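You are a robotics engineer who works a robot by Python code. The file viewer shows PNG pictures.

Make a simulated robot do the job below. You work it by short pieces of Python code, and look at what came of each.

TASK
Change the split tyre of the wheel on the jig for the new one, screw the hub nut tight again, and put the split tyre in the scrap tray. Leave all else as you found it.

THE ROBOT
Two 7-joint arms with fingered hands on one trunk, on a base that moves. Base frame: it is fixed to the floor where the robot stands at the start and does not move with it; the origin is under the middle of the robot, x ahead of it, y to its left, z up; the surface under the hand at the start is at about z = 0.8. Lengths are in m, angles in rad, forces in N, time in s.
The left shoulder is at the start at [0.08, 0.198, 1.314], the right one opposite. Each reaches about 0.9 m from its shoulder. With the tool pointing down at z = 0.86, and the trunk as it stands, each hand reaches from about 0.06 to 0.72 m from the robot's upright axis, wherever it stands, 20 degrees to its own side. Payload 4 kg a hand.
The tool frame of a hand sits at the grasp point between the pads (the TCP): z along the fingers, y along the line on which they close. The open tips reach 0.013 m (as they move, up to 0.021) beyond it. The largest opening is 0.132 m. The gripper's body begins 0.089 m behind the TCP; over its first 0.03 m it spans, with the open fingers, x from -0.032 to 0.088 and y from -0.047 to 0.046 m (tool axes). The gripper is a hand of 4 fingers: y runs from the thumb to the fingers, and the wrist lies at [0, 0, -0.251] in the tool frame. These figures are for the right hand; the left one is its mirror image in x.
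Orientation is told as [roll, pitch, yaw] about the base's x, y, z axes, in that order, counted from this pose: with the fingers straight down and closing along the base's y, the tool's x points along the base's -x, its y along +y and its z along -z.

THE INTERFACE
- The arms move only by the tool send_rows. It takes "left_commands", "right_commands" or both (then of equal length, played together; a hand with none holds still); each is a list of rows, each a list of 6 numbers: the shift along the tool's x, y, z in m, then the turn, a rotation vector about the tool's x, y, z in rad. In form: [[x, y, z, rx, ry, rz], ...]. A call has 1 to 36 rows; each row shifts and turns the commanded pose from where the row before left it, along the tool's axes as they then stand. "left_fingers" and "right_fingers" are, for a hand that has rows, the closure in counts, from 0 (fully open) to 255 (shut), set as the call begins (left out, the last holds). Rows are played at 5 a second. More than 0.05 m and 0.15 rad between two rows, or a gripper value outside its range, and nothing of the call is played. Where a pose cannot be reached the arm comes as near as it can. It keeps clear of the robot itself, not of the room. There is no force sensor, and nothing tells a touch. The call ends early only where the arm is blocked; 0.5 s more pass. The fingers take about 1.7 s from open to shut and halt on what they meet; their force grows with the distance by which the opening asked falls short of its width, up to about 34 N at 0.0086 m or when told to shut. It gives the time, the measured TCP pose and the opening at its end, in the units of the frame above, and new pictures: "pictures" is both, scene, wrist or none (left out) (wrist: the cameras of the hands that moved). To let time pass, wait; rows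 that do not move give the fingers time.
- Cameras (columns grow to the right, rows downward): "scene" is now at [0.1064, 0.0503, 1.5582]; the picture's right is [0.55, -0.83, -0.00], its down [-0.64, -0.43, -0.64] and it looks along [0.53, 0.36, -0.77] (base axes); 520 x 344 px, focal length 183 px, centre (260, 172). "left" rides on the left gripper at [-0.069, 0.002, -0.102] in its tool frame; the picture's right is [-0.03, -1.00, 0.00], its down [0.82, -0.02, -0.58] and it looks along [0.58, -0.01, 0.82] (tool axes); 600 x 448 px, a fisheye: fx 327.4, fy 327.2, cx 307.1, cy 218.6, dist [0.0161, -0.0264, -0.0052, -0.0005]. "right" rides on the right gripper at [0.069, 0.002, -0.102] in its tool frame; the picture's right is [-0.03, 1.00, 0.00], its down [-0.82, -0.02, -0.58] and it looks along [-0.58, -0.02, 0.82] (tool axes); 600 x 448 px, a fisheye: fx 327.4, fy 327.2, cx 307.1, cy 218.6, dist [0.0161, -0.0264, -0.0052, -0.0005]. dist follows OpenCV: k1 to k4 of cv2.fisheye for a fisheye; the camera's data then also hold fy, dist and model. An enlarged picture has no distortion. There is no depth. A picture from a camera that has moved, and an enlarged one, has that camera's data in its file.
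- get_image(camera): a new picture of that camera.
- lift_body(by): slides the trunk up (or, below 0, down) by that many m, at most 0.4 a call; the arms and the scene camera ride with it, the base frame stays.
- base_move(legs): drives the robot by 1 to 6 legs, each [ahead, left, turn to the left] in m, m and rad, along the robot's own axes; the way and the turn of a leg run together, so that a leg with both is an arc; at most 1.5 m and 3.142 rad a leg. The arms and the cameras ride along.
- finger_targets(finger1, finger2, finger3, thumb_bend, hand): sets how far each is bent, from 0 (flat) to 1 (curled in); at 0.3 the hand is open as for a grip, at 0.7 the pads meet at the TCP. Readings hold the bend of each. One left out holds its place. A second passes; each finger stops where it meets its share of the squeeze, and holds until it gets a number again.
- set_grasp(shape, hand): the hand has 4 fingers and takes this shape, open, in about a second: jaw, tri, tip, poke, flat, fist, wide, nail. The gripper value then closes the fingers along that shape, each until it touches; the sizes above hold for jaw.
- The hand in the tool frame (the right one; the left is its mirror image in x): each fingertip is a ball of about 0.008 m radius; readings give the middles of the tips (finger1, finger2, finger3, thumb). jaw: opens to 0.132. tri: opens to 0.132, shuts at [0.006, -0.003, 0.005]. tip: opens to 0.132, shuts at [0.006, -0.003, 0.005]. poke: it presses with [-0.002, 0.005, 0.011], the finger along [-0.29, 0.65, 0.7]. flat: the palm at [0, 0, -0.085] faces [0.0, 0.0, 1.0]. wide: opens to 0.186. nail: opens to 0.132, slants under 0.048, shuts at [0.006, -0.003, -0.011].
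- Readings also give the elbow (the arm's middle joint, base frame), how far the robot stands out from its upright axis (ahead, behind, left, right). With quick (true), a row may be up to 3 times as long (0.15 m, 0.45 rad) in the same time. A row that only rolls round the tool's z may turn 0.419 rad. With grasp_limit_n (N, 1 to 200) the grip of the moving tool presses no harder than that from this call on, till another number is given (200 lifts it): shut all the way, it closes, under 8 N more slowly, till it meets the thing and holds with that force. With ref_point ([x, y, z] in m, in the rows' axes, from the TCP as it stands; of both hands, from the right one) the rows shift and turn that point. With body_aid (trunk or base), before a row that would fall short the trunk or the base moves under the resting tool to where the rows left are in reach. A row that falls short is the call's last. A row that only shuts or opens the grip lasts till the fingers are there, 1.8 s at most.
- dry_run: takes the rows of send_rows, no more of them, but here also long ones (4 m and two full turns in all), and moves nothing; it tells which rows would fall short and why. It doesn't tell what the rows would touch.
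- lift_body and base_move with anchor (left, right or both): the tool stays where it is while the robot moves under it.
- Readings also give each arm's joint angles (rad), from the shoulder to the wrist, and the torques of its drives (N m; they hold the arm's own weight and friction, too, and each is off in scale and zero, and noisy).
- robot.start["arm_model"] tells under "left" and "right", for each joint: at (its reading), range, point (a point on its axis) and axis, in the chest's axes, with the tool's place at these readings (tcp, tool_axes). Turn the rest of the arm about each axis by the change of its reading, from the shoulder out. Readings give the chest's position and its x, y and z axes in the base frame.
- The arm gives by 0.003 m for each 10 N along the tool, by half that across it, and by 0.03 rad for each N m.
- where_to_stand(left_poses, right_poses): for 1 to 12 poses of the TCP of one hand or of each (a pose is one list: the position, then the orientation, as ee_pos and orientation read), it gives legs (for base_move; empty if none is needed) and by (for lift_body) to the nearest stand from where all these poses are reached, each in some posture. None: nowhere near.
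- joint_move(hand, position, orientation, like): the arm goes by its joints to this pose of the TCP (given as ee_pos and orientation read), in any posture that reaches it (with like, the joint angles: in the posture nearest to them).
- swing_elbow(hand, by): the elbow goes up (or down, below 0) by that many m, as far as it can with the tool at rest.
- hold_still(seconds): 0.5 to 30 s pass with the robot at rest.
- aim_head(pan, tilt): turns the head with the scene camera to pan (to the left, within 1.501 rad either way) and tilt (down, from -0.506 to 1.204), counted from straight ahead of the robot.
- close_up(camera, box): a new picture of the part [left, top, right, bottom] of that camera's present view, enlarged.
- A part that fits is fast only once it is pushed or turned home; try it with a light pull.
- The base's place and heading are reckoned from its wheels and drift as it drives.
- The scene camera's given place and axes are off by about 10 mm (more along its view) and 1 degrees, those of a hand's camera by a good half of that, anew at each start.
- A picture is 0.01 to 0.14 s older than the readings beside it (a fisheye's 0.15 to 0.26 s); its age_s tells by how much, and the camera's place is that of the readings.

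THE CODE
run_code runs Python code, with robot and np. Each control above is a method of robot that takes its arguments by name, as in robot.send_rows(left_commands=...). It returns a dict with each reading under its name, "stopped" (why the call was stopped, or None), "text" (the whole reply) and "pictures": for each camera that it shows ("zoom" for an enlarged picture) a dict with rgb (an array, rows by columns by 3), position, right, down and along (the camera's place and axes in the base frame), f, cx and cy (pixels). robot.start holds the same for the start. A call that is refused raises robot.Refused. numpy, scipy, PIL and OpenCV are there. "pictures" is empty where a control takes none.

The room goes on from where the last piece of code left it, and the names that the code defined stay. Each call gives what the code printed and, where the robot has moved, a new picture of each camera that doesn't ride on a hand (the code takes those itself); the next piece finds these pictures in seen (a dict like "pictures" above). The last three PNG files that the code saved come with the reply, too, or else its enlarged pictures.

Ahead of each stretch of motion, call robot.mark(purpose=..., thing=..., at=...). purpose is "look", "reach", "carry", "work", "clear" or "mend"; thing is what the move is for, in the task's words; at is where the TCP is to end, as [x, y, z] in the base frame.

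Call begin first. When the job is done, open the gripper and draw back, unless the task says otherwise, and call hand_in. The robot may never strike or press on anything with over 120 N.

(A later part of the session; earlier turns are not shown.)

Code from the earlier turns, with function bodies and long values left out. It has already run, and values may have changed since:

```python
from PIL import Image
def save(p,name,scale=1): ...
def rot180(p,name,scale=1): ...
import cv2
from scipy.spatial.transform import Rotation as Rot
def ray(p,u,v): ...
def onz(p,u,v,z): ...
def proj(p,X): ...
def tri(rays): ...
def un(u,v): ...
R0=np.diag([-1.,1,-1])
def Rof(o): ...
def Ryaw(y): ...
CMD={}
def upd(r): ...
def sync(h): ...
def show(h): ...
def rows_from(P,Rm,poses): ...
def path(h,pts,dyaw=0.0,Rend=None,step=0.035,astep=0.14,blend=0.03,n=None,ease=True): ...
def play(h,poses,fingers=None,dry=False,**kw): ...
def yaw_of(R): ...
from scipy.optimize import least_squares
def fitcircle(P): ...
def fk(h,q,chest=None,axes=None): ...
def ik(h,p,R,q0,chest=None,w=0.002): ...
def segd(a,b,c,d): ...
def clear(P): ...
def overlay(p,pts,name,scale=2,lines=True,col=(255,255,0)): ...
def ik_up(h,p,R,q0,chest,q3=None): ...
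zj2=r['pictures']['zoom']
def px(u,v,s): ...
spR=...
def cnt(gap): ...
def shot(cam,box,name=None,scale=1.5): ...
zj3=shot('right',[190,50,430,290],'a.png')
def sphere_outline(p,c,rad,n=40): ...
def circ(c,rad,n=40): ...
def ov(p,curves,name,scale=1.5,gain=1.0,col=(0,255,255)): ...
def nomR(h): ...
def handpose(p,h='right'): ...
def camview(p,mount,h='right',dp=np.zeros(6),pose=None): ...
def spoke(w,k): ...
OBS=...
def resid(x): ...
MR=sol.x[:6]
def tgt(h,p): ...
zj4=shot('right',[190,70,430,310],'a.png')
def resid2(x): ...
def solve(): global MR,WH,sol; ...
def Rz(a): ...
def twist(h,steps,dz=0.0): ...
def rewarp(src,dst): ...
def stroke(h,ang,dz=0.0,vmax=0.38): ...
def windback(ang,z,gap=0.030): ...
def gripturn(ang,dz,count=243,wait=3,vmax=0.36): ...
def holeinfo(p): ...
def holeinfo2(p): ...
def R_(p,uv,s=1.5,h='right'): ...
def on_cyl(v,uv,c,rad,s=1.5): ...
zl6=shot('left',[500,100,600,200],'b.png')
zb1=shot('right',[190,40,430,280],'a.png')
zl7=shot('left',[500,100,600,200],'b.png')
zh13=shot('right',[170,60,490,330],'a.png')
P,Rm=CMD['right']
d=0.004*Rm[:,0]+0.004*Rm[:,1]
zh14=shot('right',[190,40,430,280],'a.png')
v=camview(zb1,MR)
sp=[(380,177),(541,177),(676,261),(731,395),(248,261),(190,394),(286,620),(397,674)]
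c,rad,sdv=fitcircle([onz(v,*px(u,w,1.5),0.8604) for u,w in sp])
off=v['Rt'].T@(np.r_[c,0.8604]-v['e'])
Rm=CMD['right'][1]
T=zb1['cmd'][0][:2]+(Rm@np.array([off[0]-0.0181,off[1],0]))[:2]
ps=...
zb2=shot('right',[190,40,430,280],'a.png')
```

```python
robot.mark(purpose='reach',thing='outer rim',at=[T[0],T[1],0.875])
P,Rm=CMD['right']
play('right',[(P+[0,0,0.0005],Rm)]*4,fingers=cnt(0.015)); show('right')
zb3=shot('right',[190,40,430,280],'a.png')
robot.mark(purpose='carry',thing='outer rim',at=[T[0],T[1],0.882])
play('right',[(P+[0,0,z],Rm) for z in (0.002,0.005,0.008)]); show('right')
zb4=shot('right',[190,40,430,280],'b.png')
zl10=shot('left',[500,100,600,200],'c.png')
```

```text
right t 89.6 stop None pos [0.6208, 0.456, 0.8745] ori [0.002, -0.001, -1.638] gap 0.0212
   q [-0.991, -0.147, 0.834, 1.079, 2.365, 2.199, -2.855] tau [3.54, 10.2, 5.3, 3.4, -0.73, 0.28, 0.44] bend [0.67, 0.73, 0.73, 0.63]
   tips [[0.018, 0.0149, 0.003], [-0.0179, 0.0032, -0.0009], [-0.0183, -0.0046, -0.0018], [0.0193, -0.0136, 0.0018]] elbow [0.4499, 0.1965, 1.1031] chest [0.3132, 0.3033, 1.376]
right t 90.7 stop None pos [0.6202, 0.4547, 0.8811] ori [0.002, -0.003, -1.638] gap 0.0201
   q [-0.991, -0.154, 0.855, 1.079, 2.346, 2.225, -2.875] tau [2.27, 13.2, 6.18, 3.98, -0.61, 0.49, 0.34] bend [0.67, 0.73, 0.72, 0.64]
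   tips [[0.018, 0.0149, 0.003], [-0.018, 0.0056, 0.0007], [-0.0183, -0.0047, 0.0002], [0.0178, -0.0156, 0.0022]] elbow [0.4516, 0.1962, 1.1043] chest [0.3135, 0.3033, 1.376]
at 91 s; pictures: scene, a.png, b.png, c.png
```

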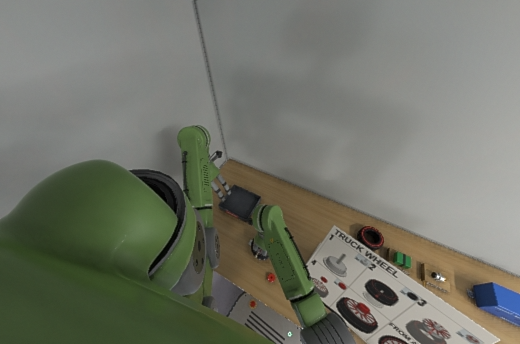

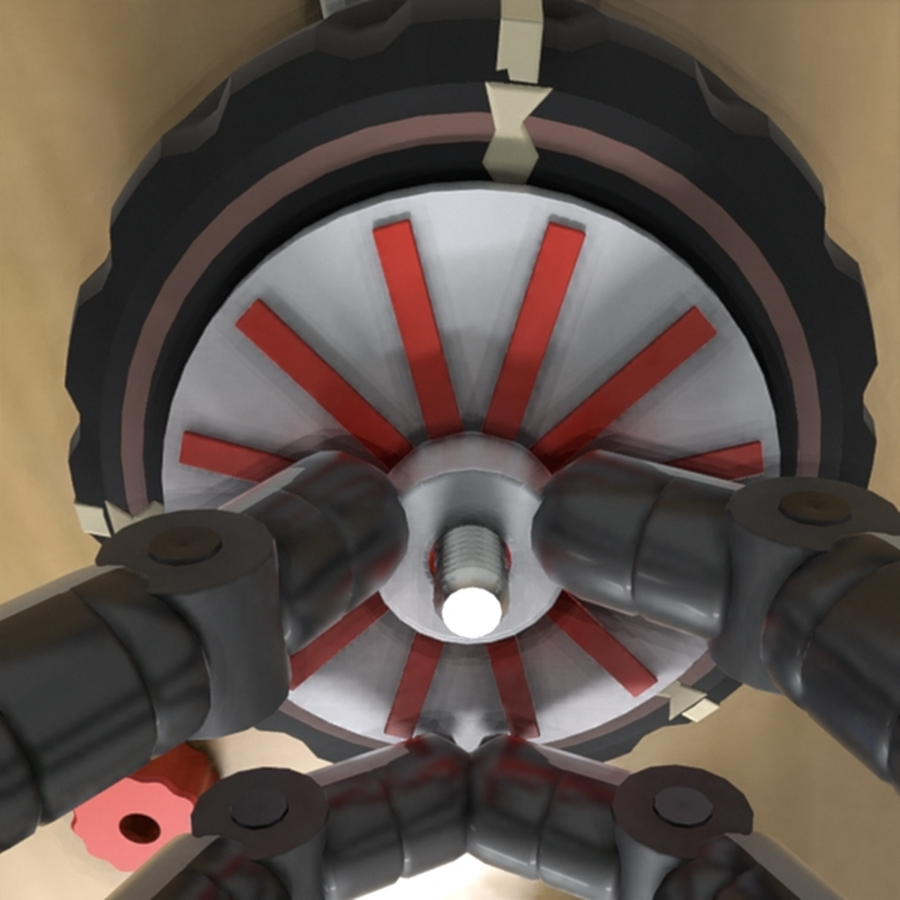

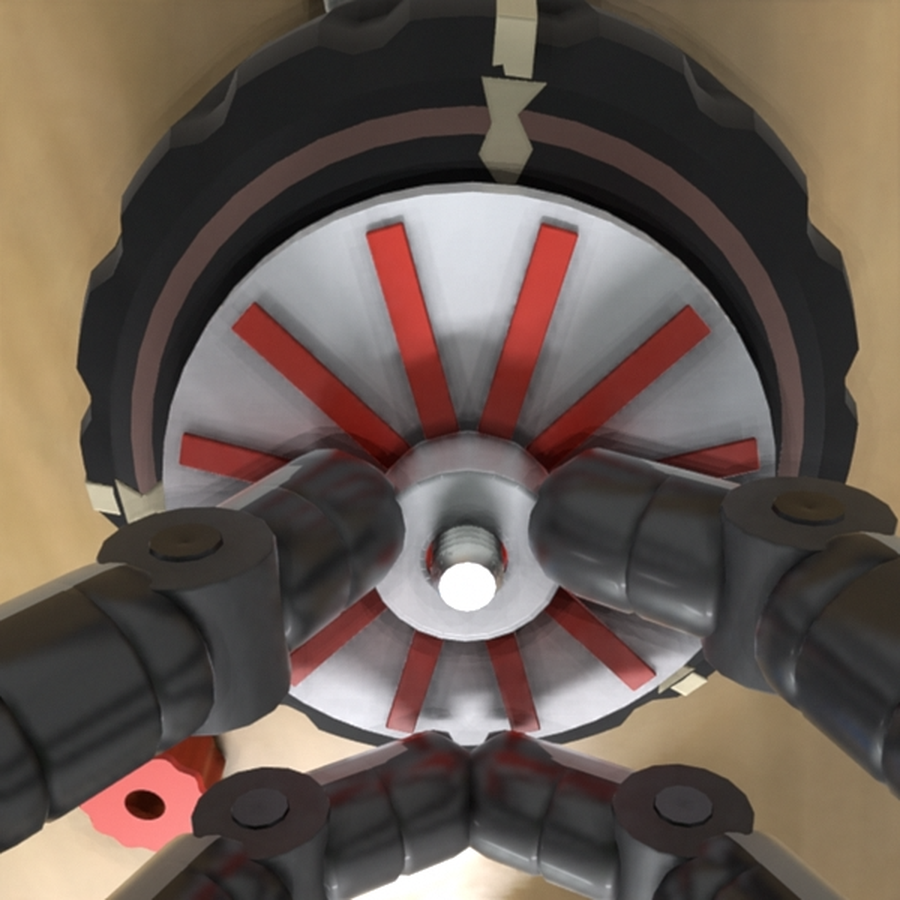

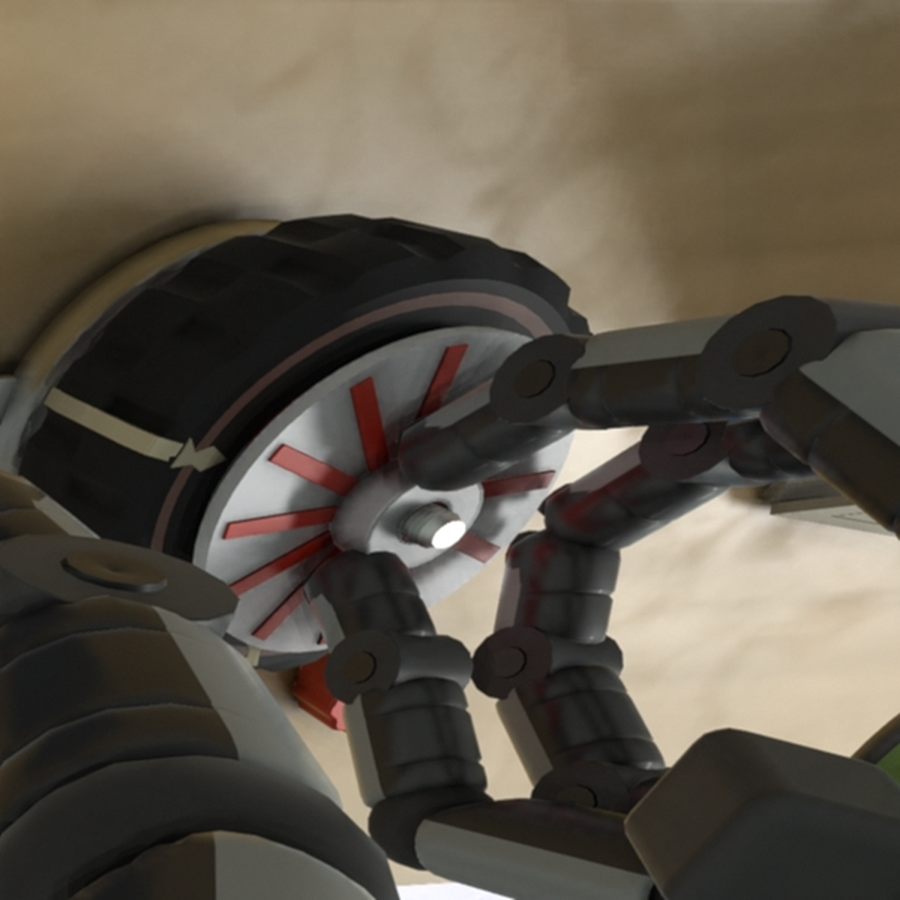

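```python
zl11=shot('left',[478,95,548,165],'a.png')
im=np.asarray(zl11['rgb']).astype(np.uint8); Image.fromarray((255*(im/255.)**0.6).astype(np.uint8)).resize((900,900),Image.LANCZOS).save('a.png')
w=rewarp(zl7,zl11); Image.fromarray((255*(w/255.)**0.6).astype(np.uint8)).resize((900,900),Image.LANCZOS).save('b.png')
zb5=shot('right',[190,0,430,160],'c.png')
print(zl7['position'],zl11['position'])
```

```text
[0.7235 0.7413 1.1288] [0.7237 0.742  1.1285]
at 91 s; pictures: a.png, b.png, c.png
```

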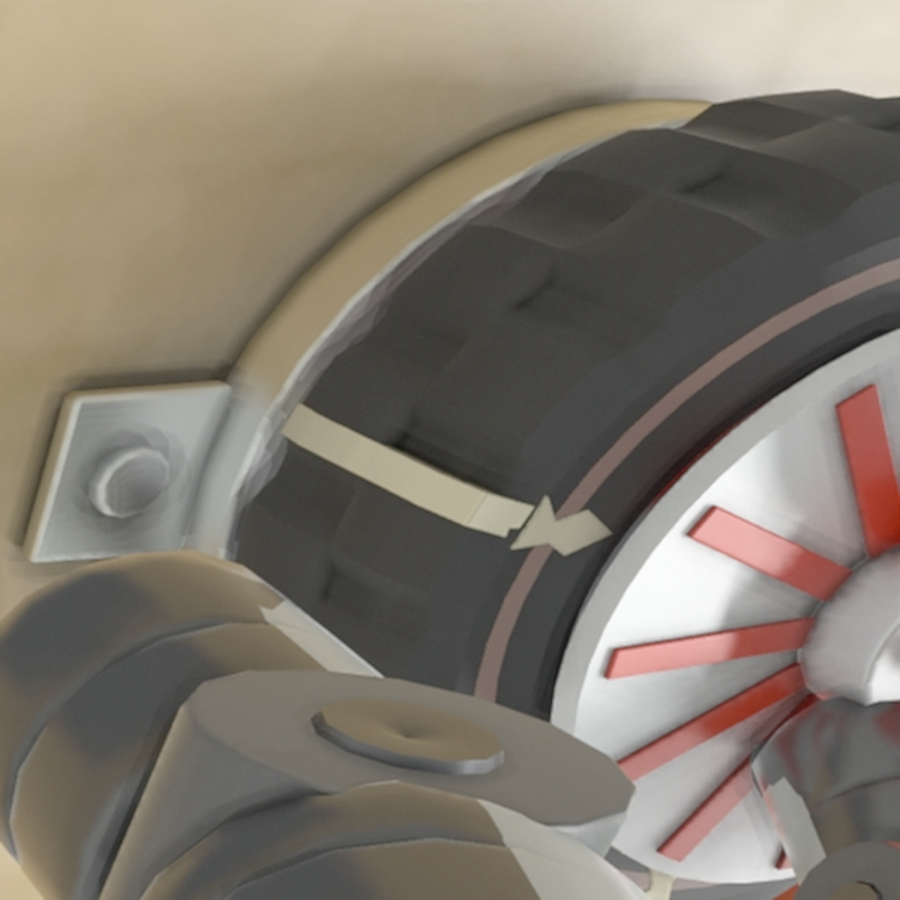

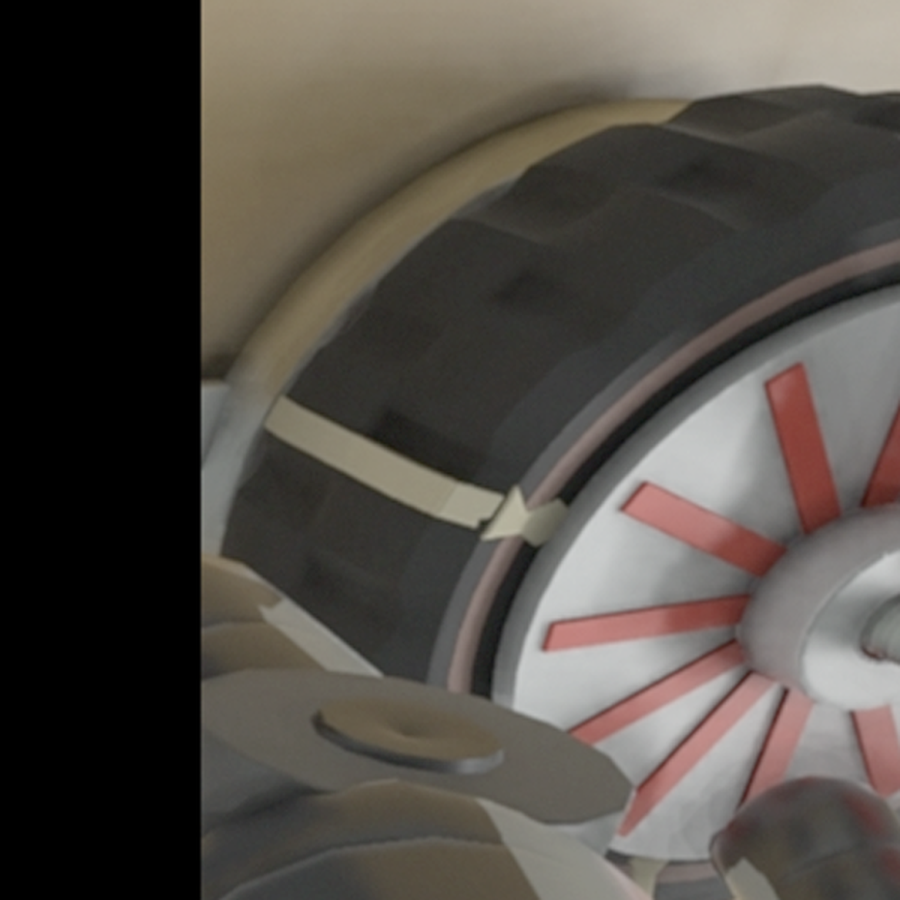

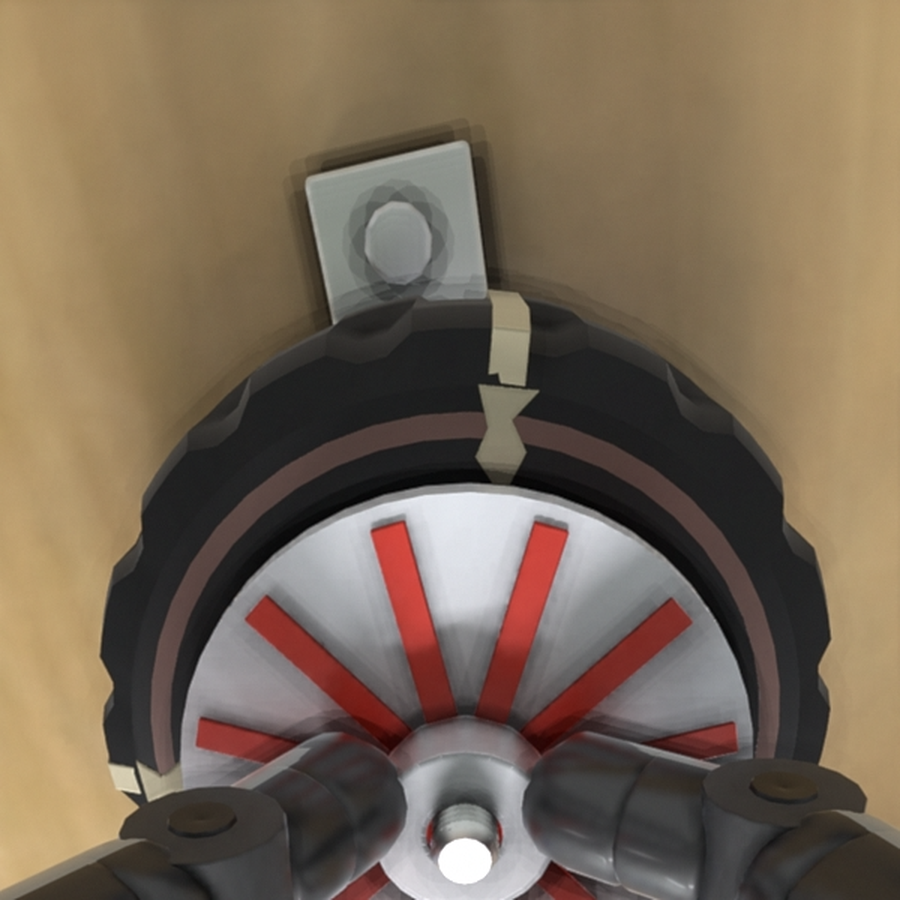

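```python
from scipy import ndimage as ndi
RS=0.0340; SW=0.0040
def rim_pts(x,ks,rs=None):
    rs=RS if rs is None else rs
    Rr=Rot.from_rotvec([x[3],x[4],0]).as_matrix(); a=x[5]+np.array(ks)*np.pi/6
    return x[:3]+(np.c_[rs*np.cos(a),rs*np.sin(a),0*a])@Rr.T
def rim_fit(p,pts,guess,h='right',s=1.5,refine=True,name=None,rs=None):
    """pose of the spoke plane (centre, tilt about x,y, phase) in the base frame from clicked spoke ends, refined on the red edges"""
    rs=RS if rs is None else rs
    v=camview(p,MR if h=='right' else ML,h)
    Pw=np.array([onz(v,*px(u,w,s),guess[2]) for u,w in pts]); c,_,_=fitcircle(Pw)
    ang=np.arctan2(Pw[:,1]-c[1],Pw[:,0]-c[0]); ph=np.angle(np.mean(np.exp(12j*ang)))/12; ks=np.round((ang-ph)/(np.pi/6))
    uv=np.array([px(u,w,s) for u,w in pts])
    x=least_squares(lambda x:(proj(v,rim_pts(x,ks,rs))-uv).ravel(),np.r_[c,guess[2],0,0,ph],x_scale=[1e-3]*3+[1e-2]*3).x
    if refine: x=rim_refine(v,x,rs,name)
    return x,v
def rim_refine(v,x,rs=None,name=None,iters=3):
    rs=RS if rs is None else rs
    im=cv2.GaussianBlur(np.asarray(v['rgb']).astype(np.float32),(0,0),0.7); lum=im.sum(2)+1
    red=(im[...,0]-0.5*(im[...,1]+im[...,2]))/lum
    L=[];N=[]
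    for k in range(12):
        a=k*np.pi/6; e=np.array([np.cos(a),np.sin(a),0]); t=np.array([-np.sin(a),np.cos(a),0])
        for rr in np.linspace(0.017,rs-0.0015,7):
            for sg in (1,-1): L.append(e*rr+sg*t*SW/2);N.append(sg*t)
        for tt in (-0.001,0,0.001): L.append(e*rs+t*tt);N.append(e)
    L=np.array(L);N=np.array(N)
    def W(x,L): return x[:3]+L@(Rot.from_rotvec([x[3],x[4],0]).as_matrix()@Rz(x[5])).T
    for it in range(iters):
        a=proj(v,W(x,L)); n=proj(v,W(x,L+N*1e-4))-a; tg=proj(v,W(x,L+np.cross([0,0,1],N)*1e-4))-a
        tg/=np.linalg.norm(tg,axis=1)[:,None]; nn=np.c_[tg[:,1],-tg[:,0]]; nn*=np.sign((nn*n).sum(1))[:,None]
        ds=np.linspace(-5,5,41); Q=a[:,None]+ds[None,:,None]*nn[:,None]
        pr=ndi.map_coordinates(red,[Q[...,1],Q[...,0]],order=1); pl=ndi.map_coordinates(lum,[Q[...,1],Q[...,0]],order=1)
        ins=pr[:,:8].mean(1); out=pr[:,-8:].mean(1); ok=(ins>0.12)&(out<0.06)&(pl[:,-8:].mean(1)>270)&(a>6).all(1)&(a<594).all(1)
        k=np.argmax(pr<(0.5*(ins+out))[:,None],axis=1); tgt_=a+ds[k][:,None]*nn
        x=least_squares(lambda x:((proj(v,W(x,L[ok]))-tgt_[ok])*nn[ok]).sum(1),x,loss='soft_l1',f_scale=0.6,x_scale=[1e-3]*3+[1e-2]*3).x
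    if name: ov(v,[W(x,L[i:i+1].repeat(2,0)+np.array([[0,0,0],N[i]*4e-4])) for i in np.where(ok)[0]],name)
    return x
def rim_rep(tag,x,v):
    n=Rot.from_rotvec([x[3],x[4],0]).as_matrix()[:,2]
    print(tag,'centre',x[:3],'axis lean(deg)',np.degrees(n[:2]),'ph',round(np.degrees(x[5])%30,1),'| in tool',v['Rt'].T@(x[:3]-v['e']),np.degrees(v['Rt'].T@n)[:2],'hand',v['e'])
g=[0,0,0.8604]
x1,v1=rim_fit(zb1,sp,g); rim_rep('zb1',x1,v1)
x2,v2=rim_fit(zb2,[(387,192),(561,190),(703,281),(761,421),(245,281),(182,420),(651,659),(529,713),(402,713),(287,658)],g); rim_rep('zb2',x2,v2)
x3,v3=rim_fit(zb3,[(392,225),(567,227),(707,320),(763,457),(246,312),(181,447),(647,688)],g); rim_rep('zb3',x3,v3)
x4,v4=rim_fit(zb4,[(385,227),(560,229),(701,318),(757,454),(244,317),(181,450),(646,680),(525,727),(402,729)],[0,0,0.867],name='a.png'); rim_rep('zb4',x4,v4)
x5,v5=rim_fit(zj2,spR,g); rim_rep('zj2',x5,v5)
x6,v6=rim_fit(zj3,list(OBS[1][2].values()),g); rim_rep('zj3',x6,v6)
x7,v7=rim_fit(zj4,list(OBS[2][2].values()),g); rim_rep('zj4',x7,v7)
```

```text
zb1 centre [0.6205 0.4718 0.8594] axis lean(deg) [ 0.1404 -0.1473] ph 9.8 | in tool [ 0.0173 -0.0014  0.0225] [-0.3662  0.0924] hand [0.6207 0.4546 0.8819]
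zb2 centre [0.6215 0.4718 0.8621] axis lean(deg) [ 0.2005 -0.1744] ph 10.0 | in tool [ 0.0174 -0.      0.0133] [0.0745 0.2525] hand [0.6203 0.4544 0.8753]
zb3 centre [0.6215 0.47   0.864 ] axis lean(deg) [ 0.0235 -1.1942] ph 9.0 | in tool [ 0.0147 -0.0001  0.011 ] [-1.1921  0.1842] hand [0.6205 0.4553 0.875 ]
zb4 centre [0.6207 0.4688 0.869 ] axis lean(deg) [-0.564  -2.1635] ph 9.8 | in tool [ 0.0144 -0.0004  0.0121] [-2.3645 -0.3555] hand [0.6201 0.4545 0.8811]
zj2 centre [0.6205 0.4723 0.8626] axis lean(deg) [0.0798 0.2352] ph 5.1 | in tool [-0.0081  0.0024  0.1572] [-0.0065  0.1303] hand [0.6126 0.4702 1.0198]
zj3 centre [0.6215 0.473  0.8617] axis lean(deg) [0.1948 0.157 ] ph 4.9 | in tool [-0.0041 -0.0107  0.0637] [0.067  0.0669] hand [0.6284 0.4823 0.9254]
zj4 centre [0.6217 0.472  0.862 ] axis lean(deg) [ 0.3353 -0.1732] ph 5.1 | in tool [-0.0002  0.0011  0.0206] [-0.278  -0.0135] hand [0.6207 0.4716 0.8826]
at 91 s; pictures: a.png
```

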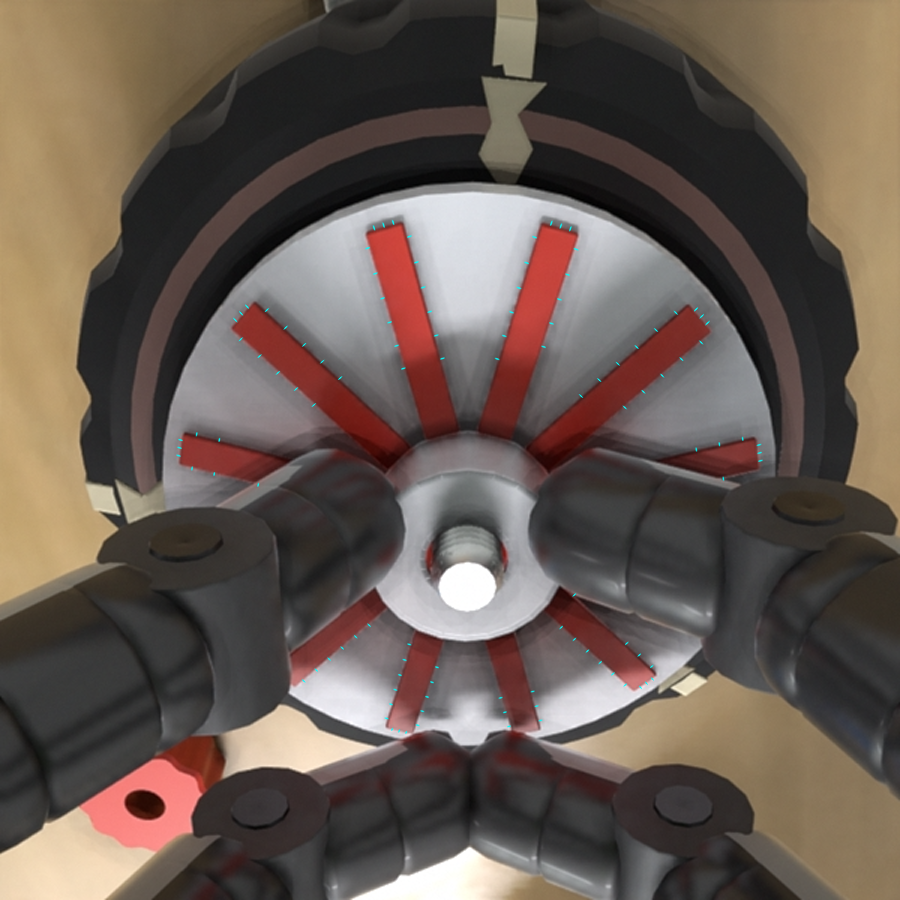

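```python
robot.mark(purpose='carry',thing='outer rim',at=[0.6207,0.4578,0.892])
P,Rm=CMD['right']; d=np.array([0.0006,0.0032,0])
play('right',[(P+0.6*d,Rm),(P+d+[0,0,0.001],Rm),(P+d+[0,0,0.004],Rm),(P+d+[0,0,0.008],Rm),(P+d+[0,0,0.011],Rm)]); show('right')
RB=[190,40,430,280]
zb6=shot('right',RB,'a.png')
zl12=shot('left',[500,100,600,200],'b.png')
def rim_track(p,xprev,vprev,name=None):
    v=camview(p,MR); x=xprev.copy(); x[:3]=v['e']+v['Rt']@vprev['Rt'].T@(xprev[:3]-vprev['e']); x[5]+=yaw_of(v['Rt']@vprev['Rt'].T@R0)
    return rim_refine(v,x,name=name,iters=5),v
x8,v8=rim_track(zb6,x4,v4,'a.png'); rim_rep('zb6',x8,v8)
```

```text
right t 92.2 stop None pos [0.6204, 0.4564, 0.8928] ori [0.002, -0.003, -1.638] gap 0.0172
   q [-0.993, -0.154, 0.887, 1.072, 2.32, 2.267, -2.897] tau [1.76, 15.65, 6.87, 3.38, -0.23, 0.03, 0.46] bend [0.66, 0.72, 0.71, 0.64]
   tips [[0.0181, 0.015, 0.0042], [-0.0181, 0.0078, 0.0026], [-0.018, -0.0068, 0.002], [0.0197, -0.0162, 0.0051]] elbow [0.4543, 0.1982, 1.1087] chest [0.3132, 0.3016, 1.3759]
zb6 centre [0.622  0.4708 0.8792] axis lean(deg) [-1.1288 -2.0643] ph 9.9 | in tool [ 0.0145 -0.0004  0.0133] [-2.2553 -0.9369] hand [0.6215 0.4563 0.8925]
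at 92 s; pictures: scene, b.png, a.png
```

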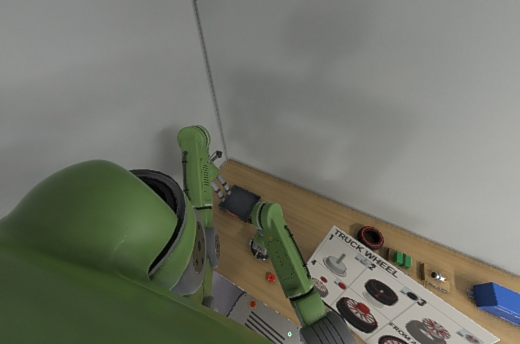

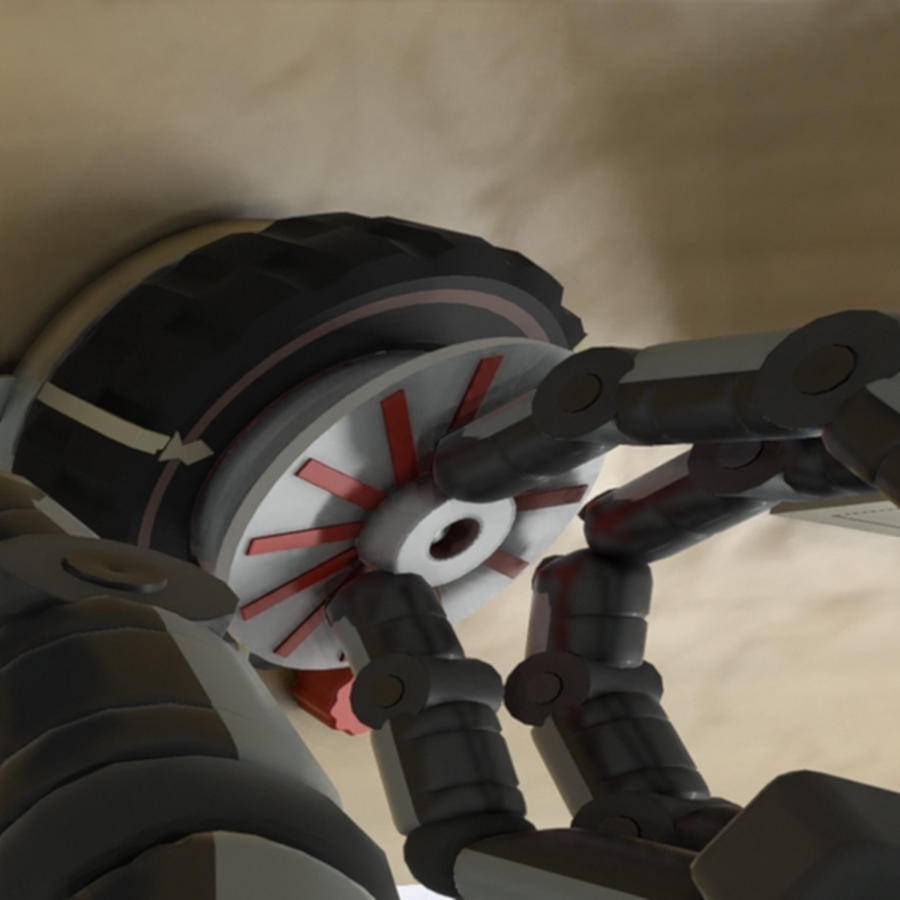

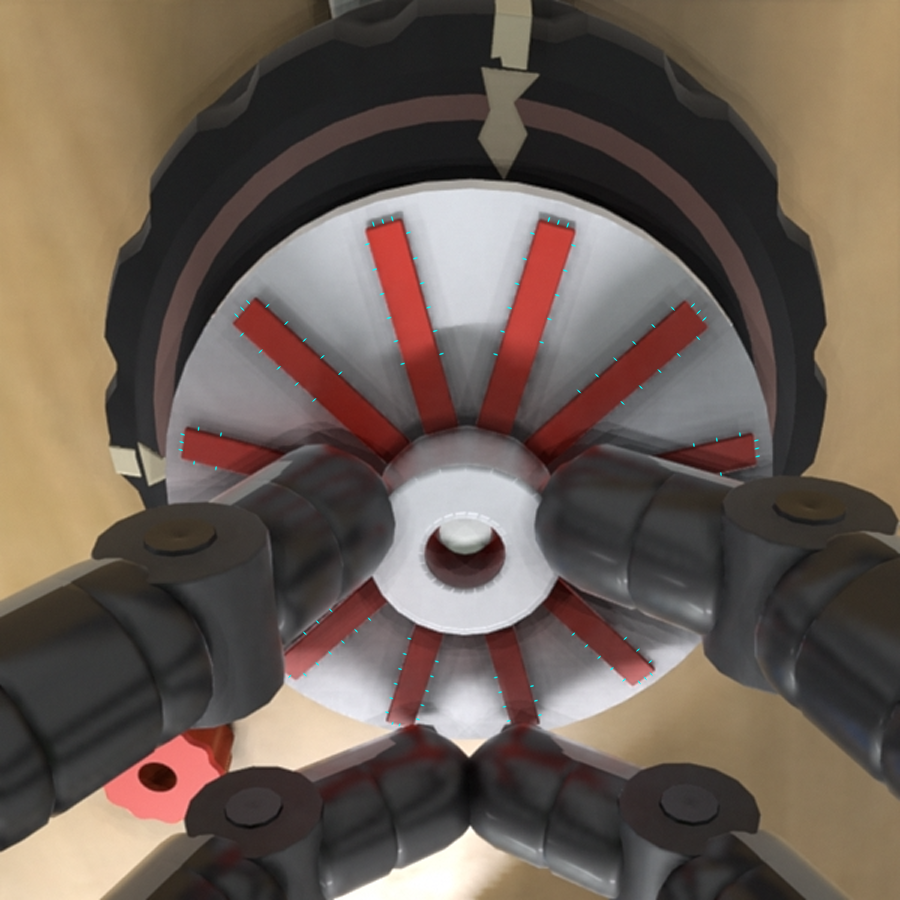

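```python
RIMSPOT=np.array([0.745,0.452])
robot.mark(purpose='carry',thing='outer rim',at=[0.745,0.452,0.835])
P,Rm=CMD['right']
ps=[(P+[0,0.0005,z],Rm) for z in (0.004,0.010,0.017,0.025,0.033,0.042)]
play('right',ps); show('right')
zb7=shot('right',RB,'a.png'); x9,v9=rim_track(zb7,x8,v8,'a.png'); rim_rep('zb7',x9,v9)
zl13=shot('left',[500,110,600,210],'b.png')
```

```text
right t 93.9 stop None pos [0.6208, 0.4583, 0.9344] ori [0.002, -0.003, -1.638] gap 0.0164
   q [-0.997, -0.185, 1.021, 1.035, 2.239, 2.386, -2.976] tau [1.25, 14.45, 6.86, 3.85, -0.26, 0.08, 0.42] bend [0.65, 0.69, 0.69, 0.64]
   tips [[0.0182, 0.016, 0.0055], [-0.0186, 0.01, 0.0039], [-0.0178, -0.0114, 0.0027], [0.0183, -0.0171, 0.0053]] elbow [0.4576, 0.203, 1.1278] chest [0.3139, 0.3025, 1.3802]
zb7 centre [0.6213 0.4719 0.9201] axis lean(deg) [ 0.5734 -0.6977] ph 9.8 | in tool [ 0.0142 -0.0005  0.0142] [-0.8064  0.6587] hand [0.6209 0.4577 0.9343]
at 94 s; pictures: scene, a.png, b.png
```

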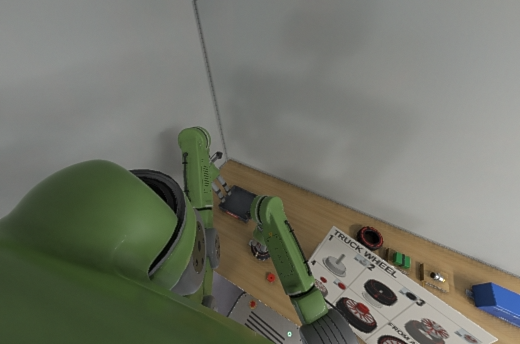

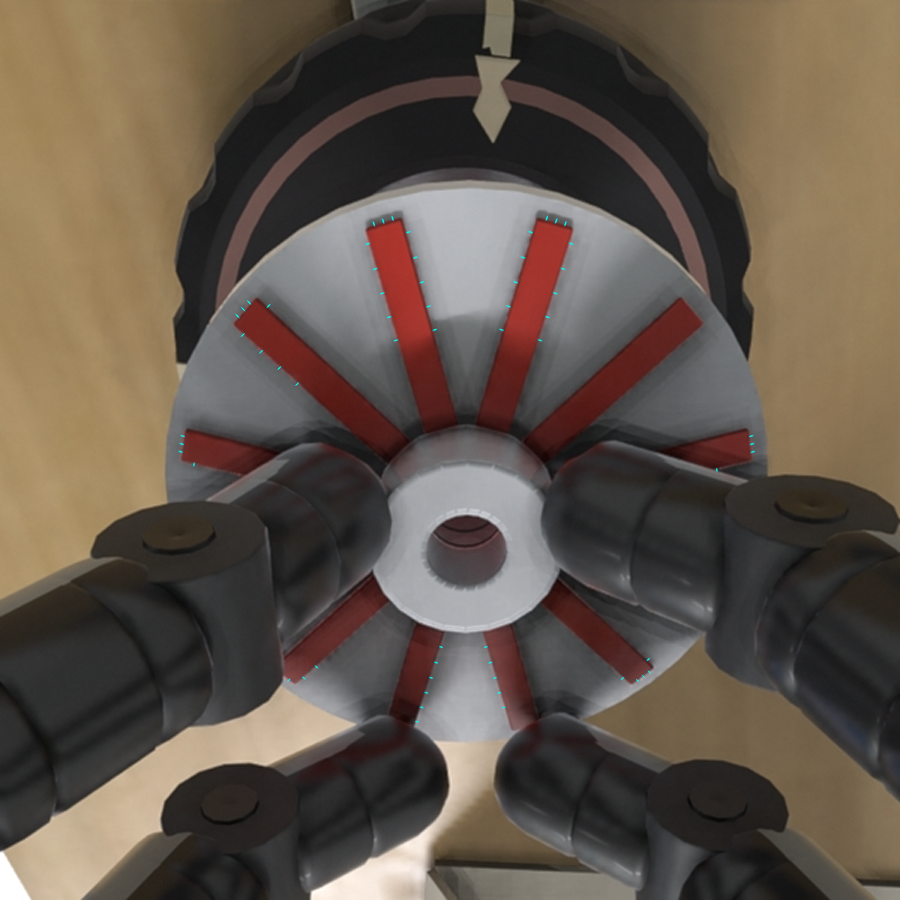

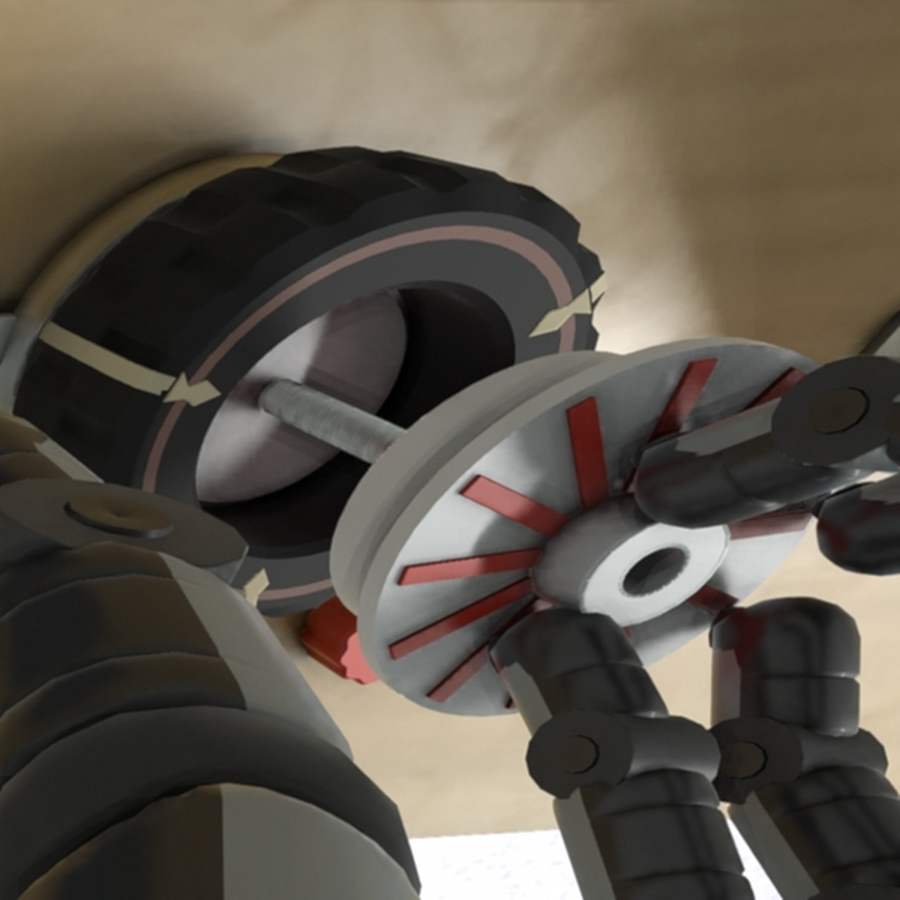

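```python
ML=np.zeros(6)
xl,vl=rim_fit(zl13,[(706,361),(580,400),(468,488),(401,575),(392,651),(434,698),(795,372)],[0,0,0.92],h='left',refine=False); rim_rep('left',xl,vl)
sk=[(331,560),(338,520),(365,470),(410,425),(470,387),(530,361),(590,351),(335,595)]
for dz in (0.012,0.015,0.018,0.021): 
    c,rad,sdv=fitcircle([onz(vl,*px(u,w,1.5),xl[2]-dz) for u,w in sk]); print(dz,c-xl[:2],rad,sdv)
x0l,v0l=rim_fit(zl6,[(419,335),(496,343),(533,394),(521,468),(321,368),(238,438),(190,516),(298,630),(379,603),(463,546)],[0,0,0.862],h='left',refine=False); rim_rep('left0',x0l,v0l)
bore=[(197,490),(205,430),(250,367),(320,315),(400,286),(460,283),(500,305),(514,345),(240,545),(300,545)]
for dz in (0.003,0.004,0.005): print('bore',dz,fitcircle([onz(vl,*px(u,w,1.5),x0l[2]-dz) for u,w in bore]))
hub=[(406,340),(395,390),(360,435),(300,480),(240,502),(398,295)]
for dz in (0.02,0.024,0.028): print('hub top',dz,fitcircle([onz(vl,*px(u,w,1.5),x0l[2]-dz) for u,w in hub]),onz(vl,*px(277,399,1.5),x0l[2]-dz))
```

```text
left centre [0.631  0.4718 0.9106] axis lean(deg) [-0.2449 -1.1417] ph 10.6 | in tool [ 0.0234 -0.2664  0.1178] [ 0.3369 -1.3129] hand [0.6534 0.7386 1.0276]
0.012 [0.0039 0.0121] 0.02710546633871177 0.00028215950339228205
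0.015 [0.0028 0.0088] 0.027457735690532874 0.0002858265181605417
0.018 [0.0017 0.0054] 0.027810005042325146 0.0002894935329288616
0.021 [0.0005 0.0021] 0.028162274394133026 0.00029316054769714636
left0 centre [0.6319 0.4736 0.8558] axis lean(deg) [-0.4798 -0.2175] ph 10.6 | in tool [ 0.0223 -0.265   0.1725] [ 0.5682 -0.3829] hand [0.6533 0.7392 1.0275]
bore 0.003 (array([0.6336, 0.4748]), np.float64(0.029776390161093798), np.float64(0.0006065326068810208))
bore 0.004 (array([0.6333, 0.4738]), np.float64(0.029884015424942494), np.float64(0.0006087248884668791))
bore 0.005 (array([0.633 , 0.4728]), np.float64(0.029991640688779513), np.float64(0.0006109171700527663))
hub top 0.02 (array([0.6344, 0.4792]), np.float64(0.026442537107690515), np.float64(0.0002978151395218078)) [0.6331 0.478  0.8358]
hub top 0.024 (array([0.6332, 0.4756]), np.float64(0.026802707108795273), np.float64(0.00030187163677462885)) [0.6318 0.4744 0.8318]
hub top 0.028 (array([0.632 , 0.4721]), np.float64(0.02716287710990584), np.float64(0.00030592813402745647)) [0.6306 0.4708 0.8278]
at 94 s; pictures: none, as the robot has not moved
```

```python
RIMT=np.array([0.733,0.456])
robot.mark(purpose='carry',thing='outer rim',at=[0.733,0.456,0.837])
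P,Rm=CMD['right']
ps=path('right',[np.r_[RIMT,P[2]],np.r_[RIMT,0.848]],dyaw=-0.9,Rend=Rz(-0.9)@Rm,step=0.02,blend=0.035)
play('right',ps,dry=True)
play('right',ps,fingers=cnt(0.0115)); show('right')
zb8=shot('right',RB,'a.png'); x10,v10=rim_track(zb8,x9,v9,'a.png'); rim_rep('zb8',x10,v10)
zl14=shot('left',[440,0,600,160],'b.png')
```

```text
every row is in reach
right fingertips at the last pose, as now bent (base frame): [[0.759, 0.454, 0.843], [0.726, 0.437, 0.844], [0.714, 0.455, 0.845], [0.741, 0.481, 0.843]]
right t 96.8 stop None pos [0.7332, 0.4577, 0.8466] ori [0.002, -0.001, -2.537] gap 0.0142
   q [-0.799, 0.246, 0.508, 0.883, 2.477, 2.005, -2.037] tau [1.5, 19.43, 6.62, 4.5, -0.14, -0.04, 0.41] bend [0.66, 0.71, 0.71, 0.65]
   tips [[0.0182, 0.0154, 0.0049], [-0.0182, 0.0066, 0.0023], [-0.019, -0.0075, 0.0015], [0.0177, -0.0151, 0.005]] elbow [0.5182, 0.2355, 1.1184] chest [0.3127, 0.3028, 1.3746]
zb8 centre [0.744  0.4658 0.8333] axis lean(deg) [-1.1303 -0.4547] ph 20.3 | in tool [ 0.0128 -0.0004  0.0138] [-1.2082 -0.2342] hand [0.7338 0.4582 0.8471]
at 97 s; pictures: scene, a.png, b.png
```

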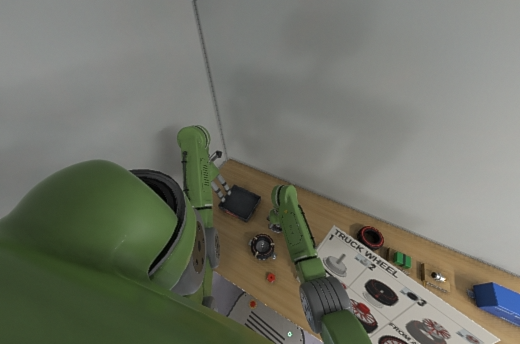

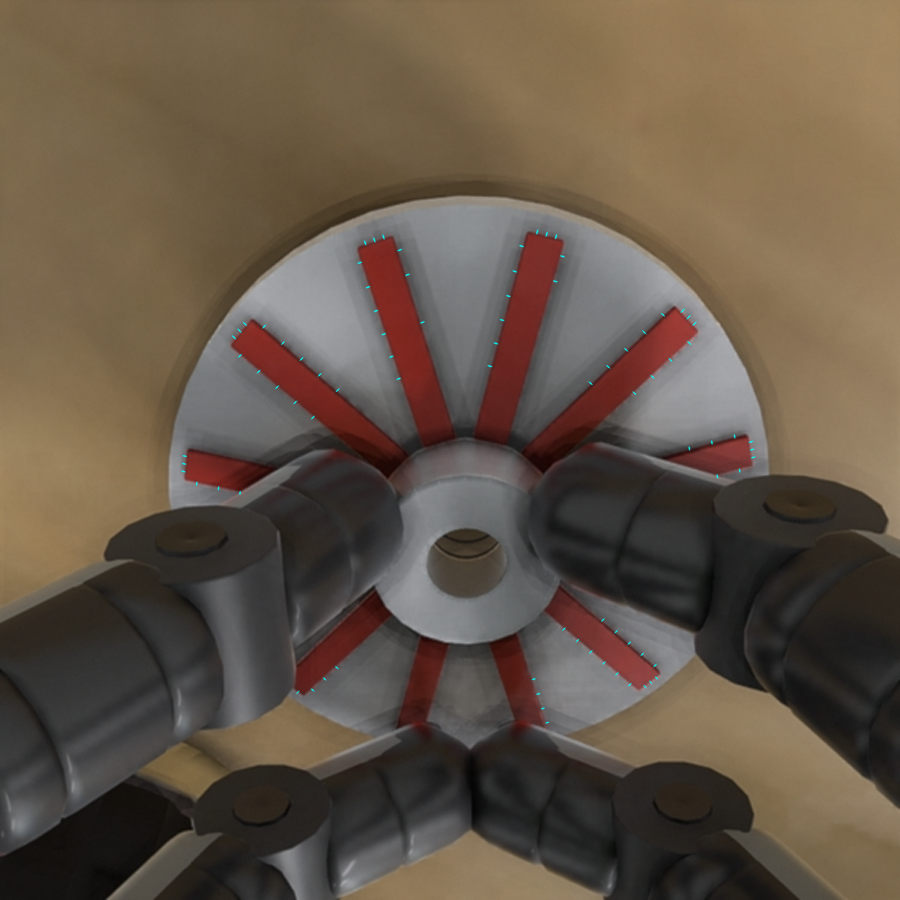

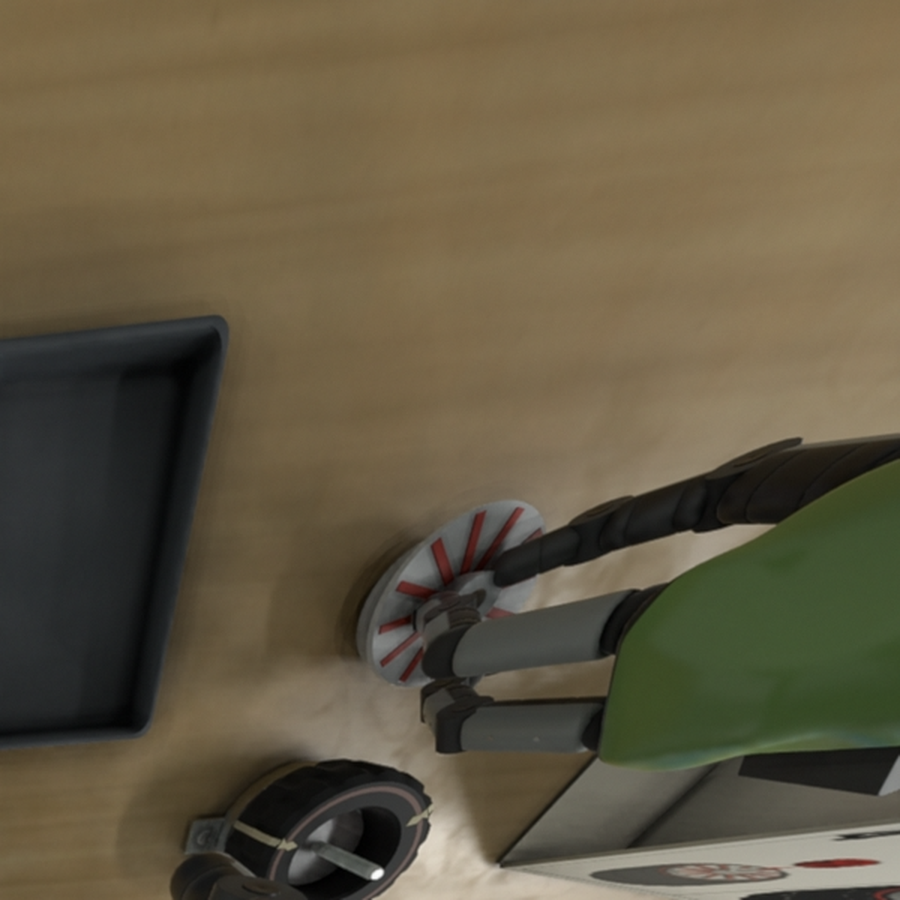

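```python
P,Rm=CMD['right']
play('right',[(P+[0,0,-z],Rm) for z in (0.004,0.0075,0.010,0.0112)]); show('right')
zb9=shot('right',RB,'a.png'); x11,v11=rim_track(zb9,x10,v10,'a.png'); rim_rep('zb9',x11,v11)
```

```text
right t 98.1 stop None pos [0.7343, 0.4567, 0.8373] ori [0.0, 0.005, -2.533] gap 0.0154
   q [-0.798, 0.26, 0.478, 0.873, 2.501, 1.958, -2.018] tau [1.84, 15.64, 4.74, 3.19, -0.03, 0.15, 0.51] bend [0.66, 0.72, 0.72, 0.65]
   tips [[0.0179, 0.0152, 0.0045], [-0.0177, 0.0055, 0.002], [-0.018, -0.0057, 0.0011], [0.0187, -0.0148, 0.0044]] elbow [0.523, 0.2337, 1.1172] chest [0.3123, 0.3025, 1.3747]
zb9 centre [0.7458 0.4642 0.824 ] axis lean(deg) [-0.007  -0.1521] ph 20.5 | in tool [ 0.0125 -0.0001  0.0133] [0.141  0.0335] hand [0.7356 0.457  0.8372]
at 98 s; pictures: scene, a.png
```

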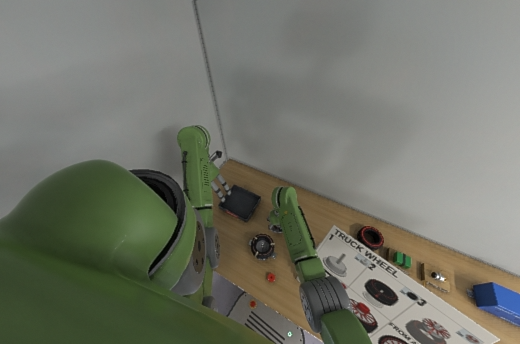

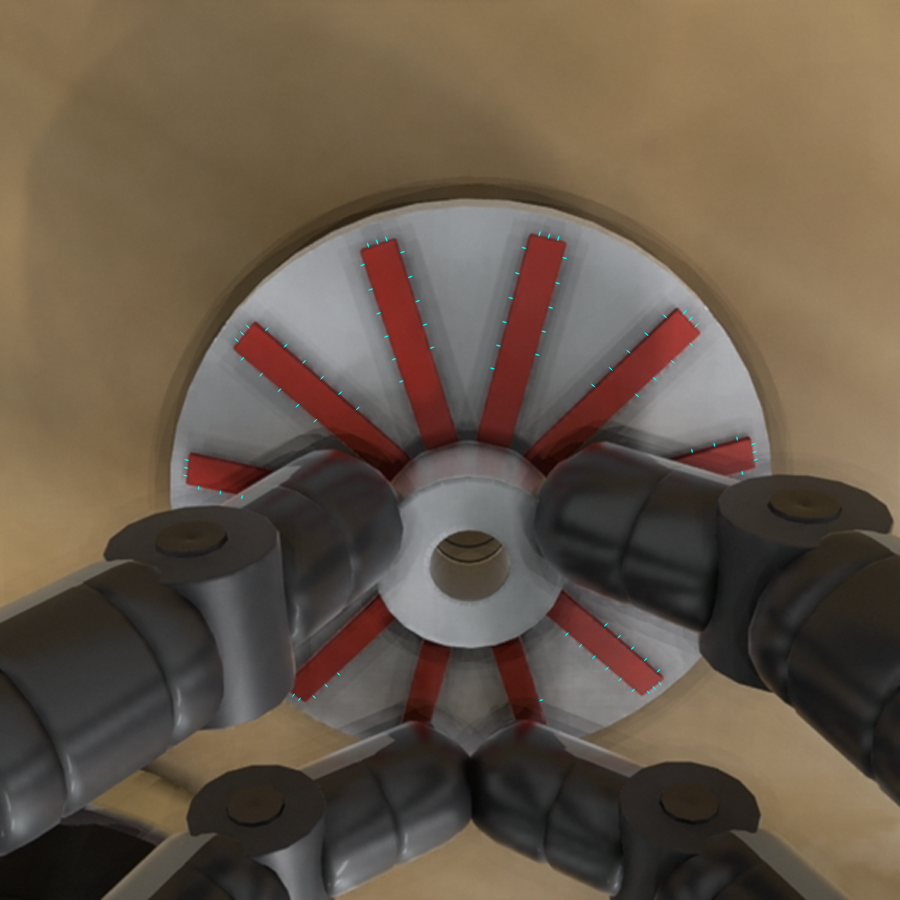

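```python
robot.mark(purpose='clear',thing='outer rim',at=[0.735,0.456,0.90])
P,Rm=CMD['right']
play('right',[(P+[0,0,0.001],Rm),(P+[0,0,0.0015],Rm),(P+[0,0,0.003],Rm),(P+[0,0,0.012],Rm),(P+[0,0,0.03],Rm),(P+[0,0,0.052],Rm),(P+[0,0,0.065],Rm)],fingers=cnt(0.05)); show('right')
zb10=shot('right',[190,10,430,250],'a.png')
v=camview(zb10,MR); x12=rim_refine(v,x11,name='a.png',iters=6); rim_rep('rim on table',x12,v)
def play2(pl,pr,fl=None,fr=None,dry=False,**kw):
    n=max(len(pl),len(pr)); pl=pl+[pl[-1]]*(n-len(pl)); pr=pr+[pr[-1]]*(n-len(pr))
    a=dict(left_commands=rows_from(*CMD['left'],pl),right_commands=rows_from(*CMD['right'],pr))
    if dry: print(robot.dry_run(**a)['text']); return
    if fl is not None: a['left_fingers']=int(fl)
    if fr is not None: a['right_fingers']=int(fr)
    r=upd(robot.send_rows(**a,**kw)); CMD['left']=pl[-1]; CMD['right']=pr[-1]
    if r['stopped']: print('STOPPED',r['stopped'],r['text'][:400])
    return r
sync('left'); show('left'); LPARK=(CMD['left'][0].copy(),CMD['left'][1].copy())
yr=yaw_of(CMD['right'][1])%(2*np.pi)
pr=path('right',[[0.78,0.44,1.05],[0.88,0.30,1.10],[0.915,0.11,1.08],[0.918,0.108,1.0]],dyaw=1.66-yr,Rend=Ryaw(1.66),step=0.035,blend=0.07)
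pl=[CMD['left']]*5+path('left',[[0.622,0.50,0.99],[0.622,0.473,0.93]],dyaw=-1.3,Rend=Ryaw(-1.3),step=0.03,blend=0.06)
print(len(pl),len(pr)); play2(pl,pr,dry=True)
print(robot.dry_run(left_commands=rows_from(*CMD['left'],[(np.array([0.622,0.473,0.93]),Ryaw(-1.3)),(np.array([0.622,0.473,0.847]),Ryaw(-1.3))]))['text'])
```

```text
right t 100.0 stop None pos [0.7359, 0.4564, 0.9022] ori [-0.001, 0.003, -2.535] gap 0.0495
   q [-0.796, 0.195, 0.663, 0.918, 2.354, 2.213, -2.162] tau [1.53, 20.06, 7.59, 3.33, -0.23, 0.1, 0.53] bend [0.55, 0.55, 0.55, 0.55]
   tips [[0.018, 0.0331, 0.0045], [-0.0179, 0.0336, 0.0051], [-0.0181, -0.0327, 0.0051], [0.0187, -0.033, 0.0044]] elbow [0.5195, 0.2362, 1.1265] chest [0.3127, 0.3028, 1.3746]
rim on table centre [0.7448 0.4646 0.8254] axis lean(deg) [ 0.0761 -0.0951] ph 19.6 | in tool [ 0.0114 -0.0017  0.0771] [0.126  0.0506] hand [0.7363 0.4565 0.9025]
left t 100.0 stop None pos [0.6525, 0.7383, 1.0285] ori [-0.003, 0.001, 0.004] gap 0.1319
   q [0.738, -0.592, 1.571, 1.068, 1.89, 2.815, 2.723] tau [1.42, 6.0, 13.31, 6.81, -0.09, -0.05, -0.11] bend [0.3, 0.3, 0.3, 0.3]
   tips [[-0.0181, 0.0743, 0.0046], [0.0179, 0.0742, 0.0055], [0.018, -0.0738, 0.0056], [-0.0176, -0.0739, 0.005]] elbow [0.4429, 0.5428, 1.1721] chest [0.3127, 0.3028, 1.3746]
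18 19
left hand would fall short: row 8, 9, 10, 11, 12 (row 8: the arm would meet the robot's body; short by 0.023 m and 0.105 rad; another posture of the arm reaches the last pose; with body_aid the robot looks for a place from which the rows are in reach)
left fingertips at the last pose, as now bent (base frame): [[0.697, 0.476, 0.925], [0.688, 0.51, 0.925], [0.545, 0.471, 0.925], [0.555, 0.436, 0.925]]
right fingertips at the last pose, as now bent (base frame): [[0.888, 0.087, 0.994], [0.884, 0.123, 0.994], [0.95, 0.129, 0.994], [0.953, 0.092, 0.994]]
left hand would fall short: row 1, 2 (row 1: the arm would meet the robot's body; short by 0.24 m and 1.1 rad; another posture of the arm reaches the last pose; with body_aid the robot looks for a place from which the rows are in reach)
left fingertips at the last pose, as now bent (base frame): [[0.697, 0.476, 0.842], [0.687, 0.51, 0.842], [0.545, 0.471, 0.842], [0.554, 0.436, 0.842]]
at 100 s; pictures: scene, a.png
```

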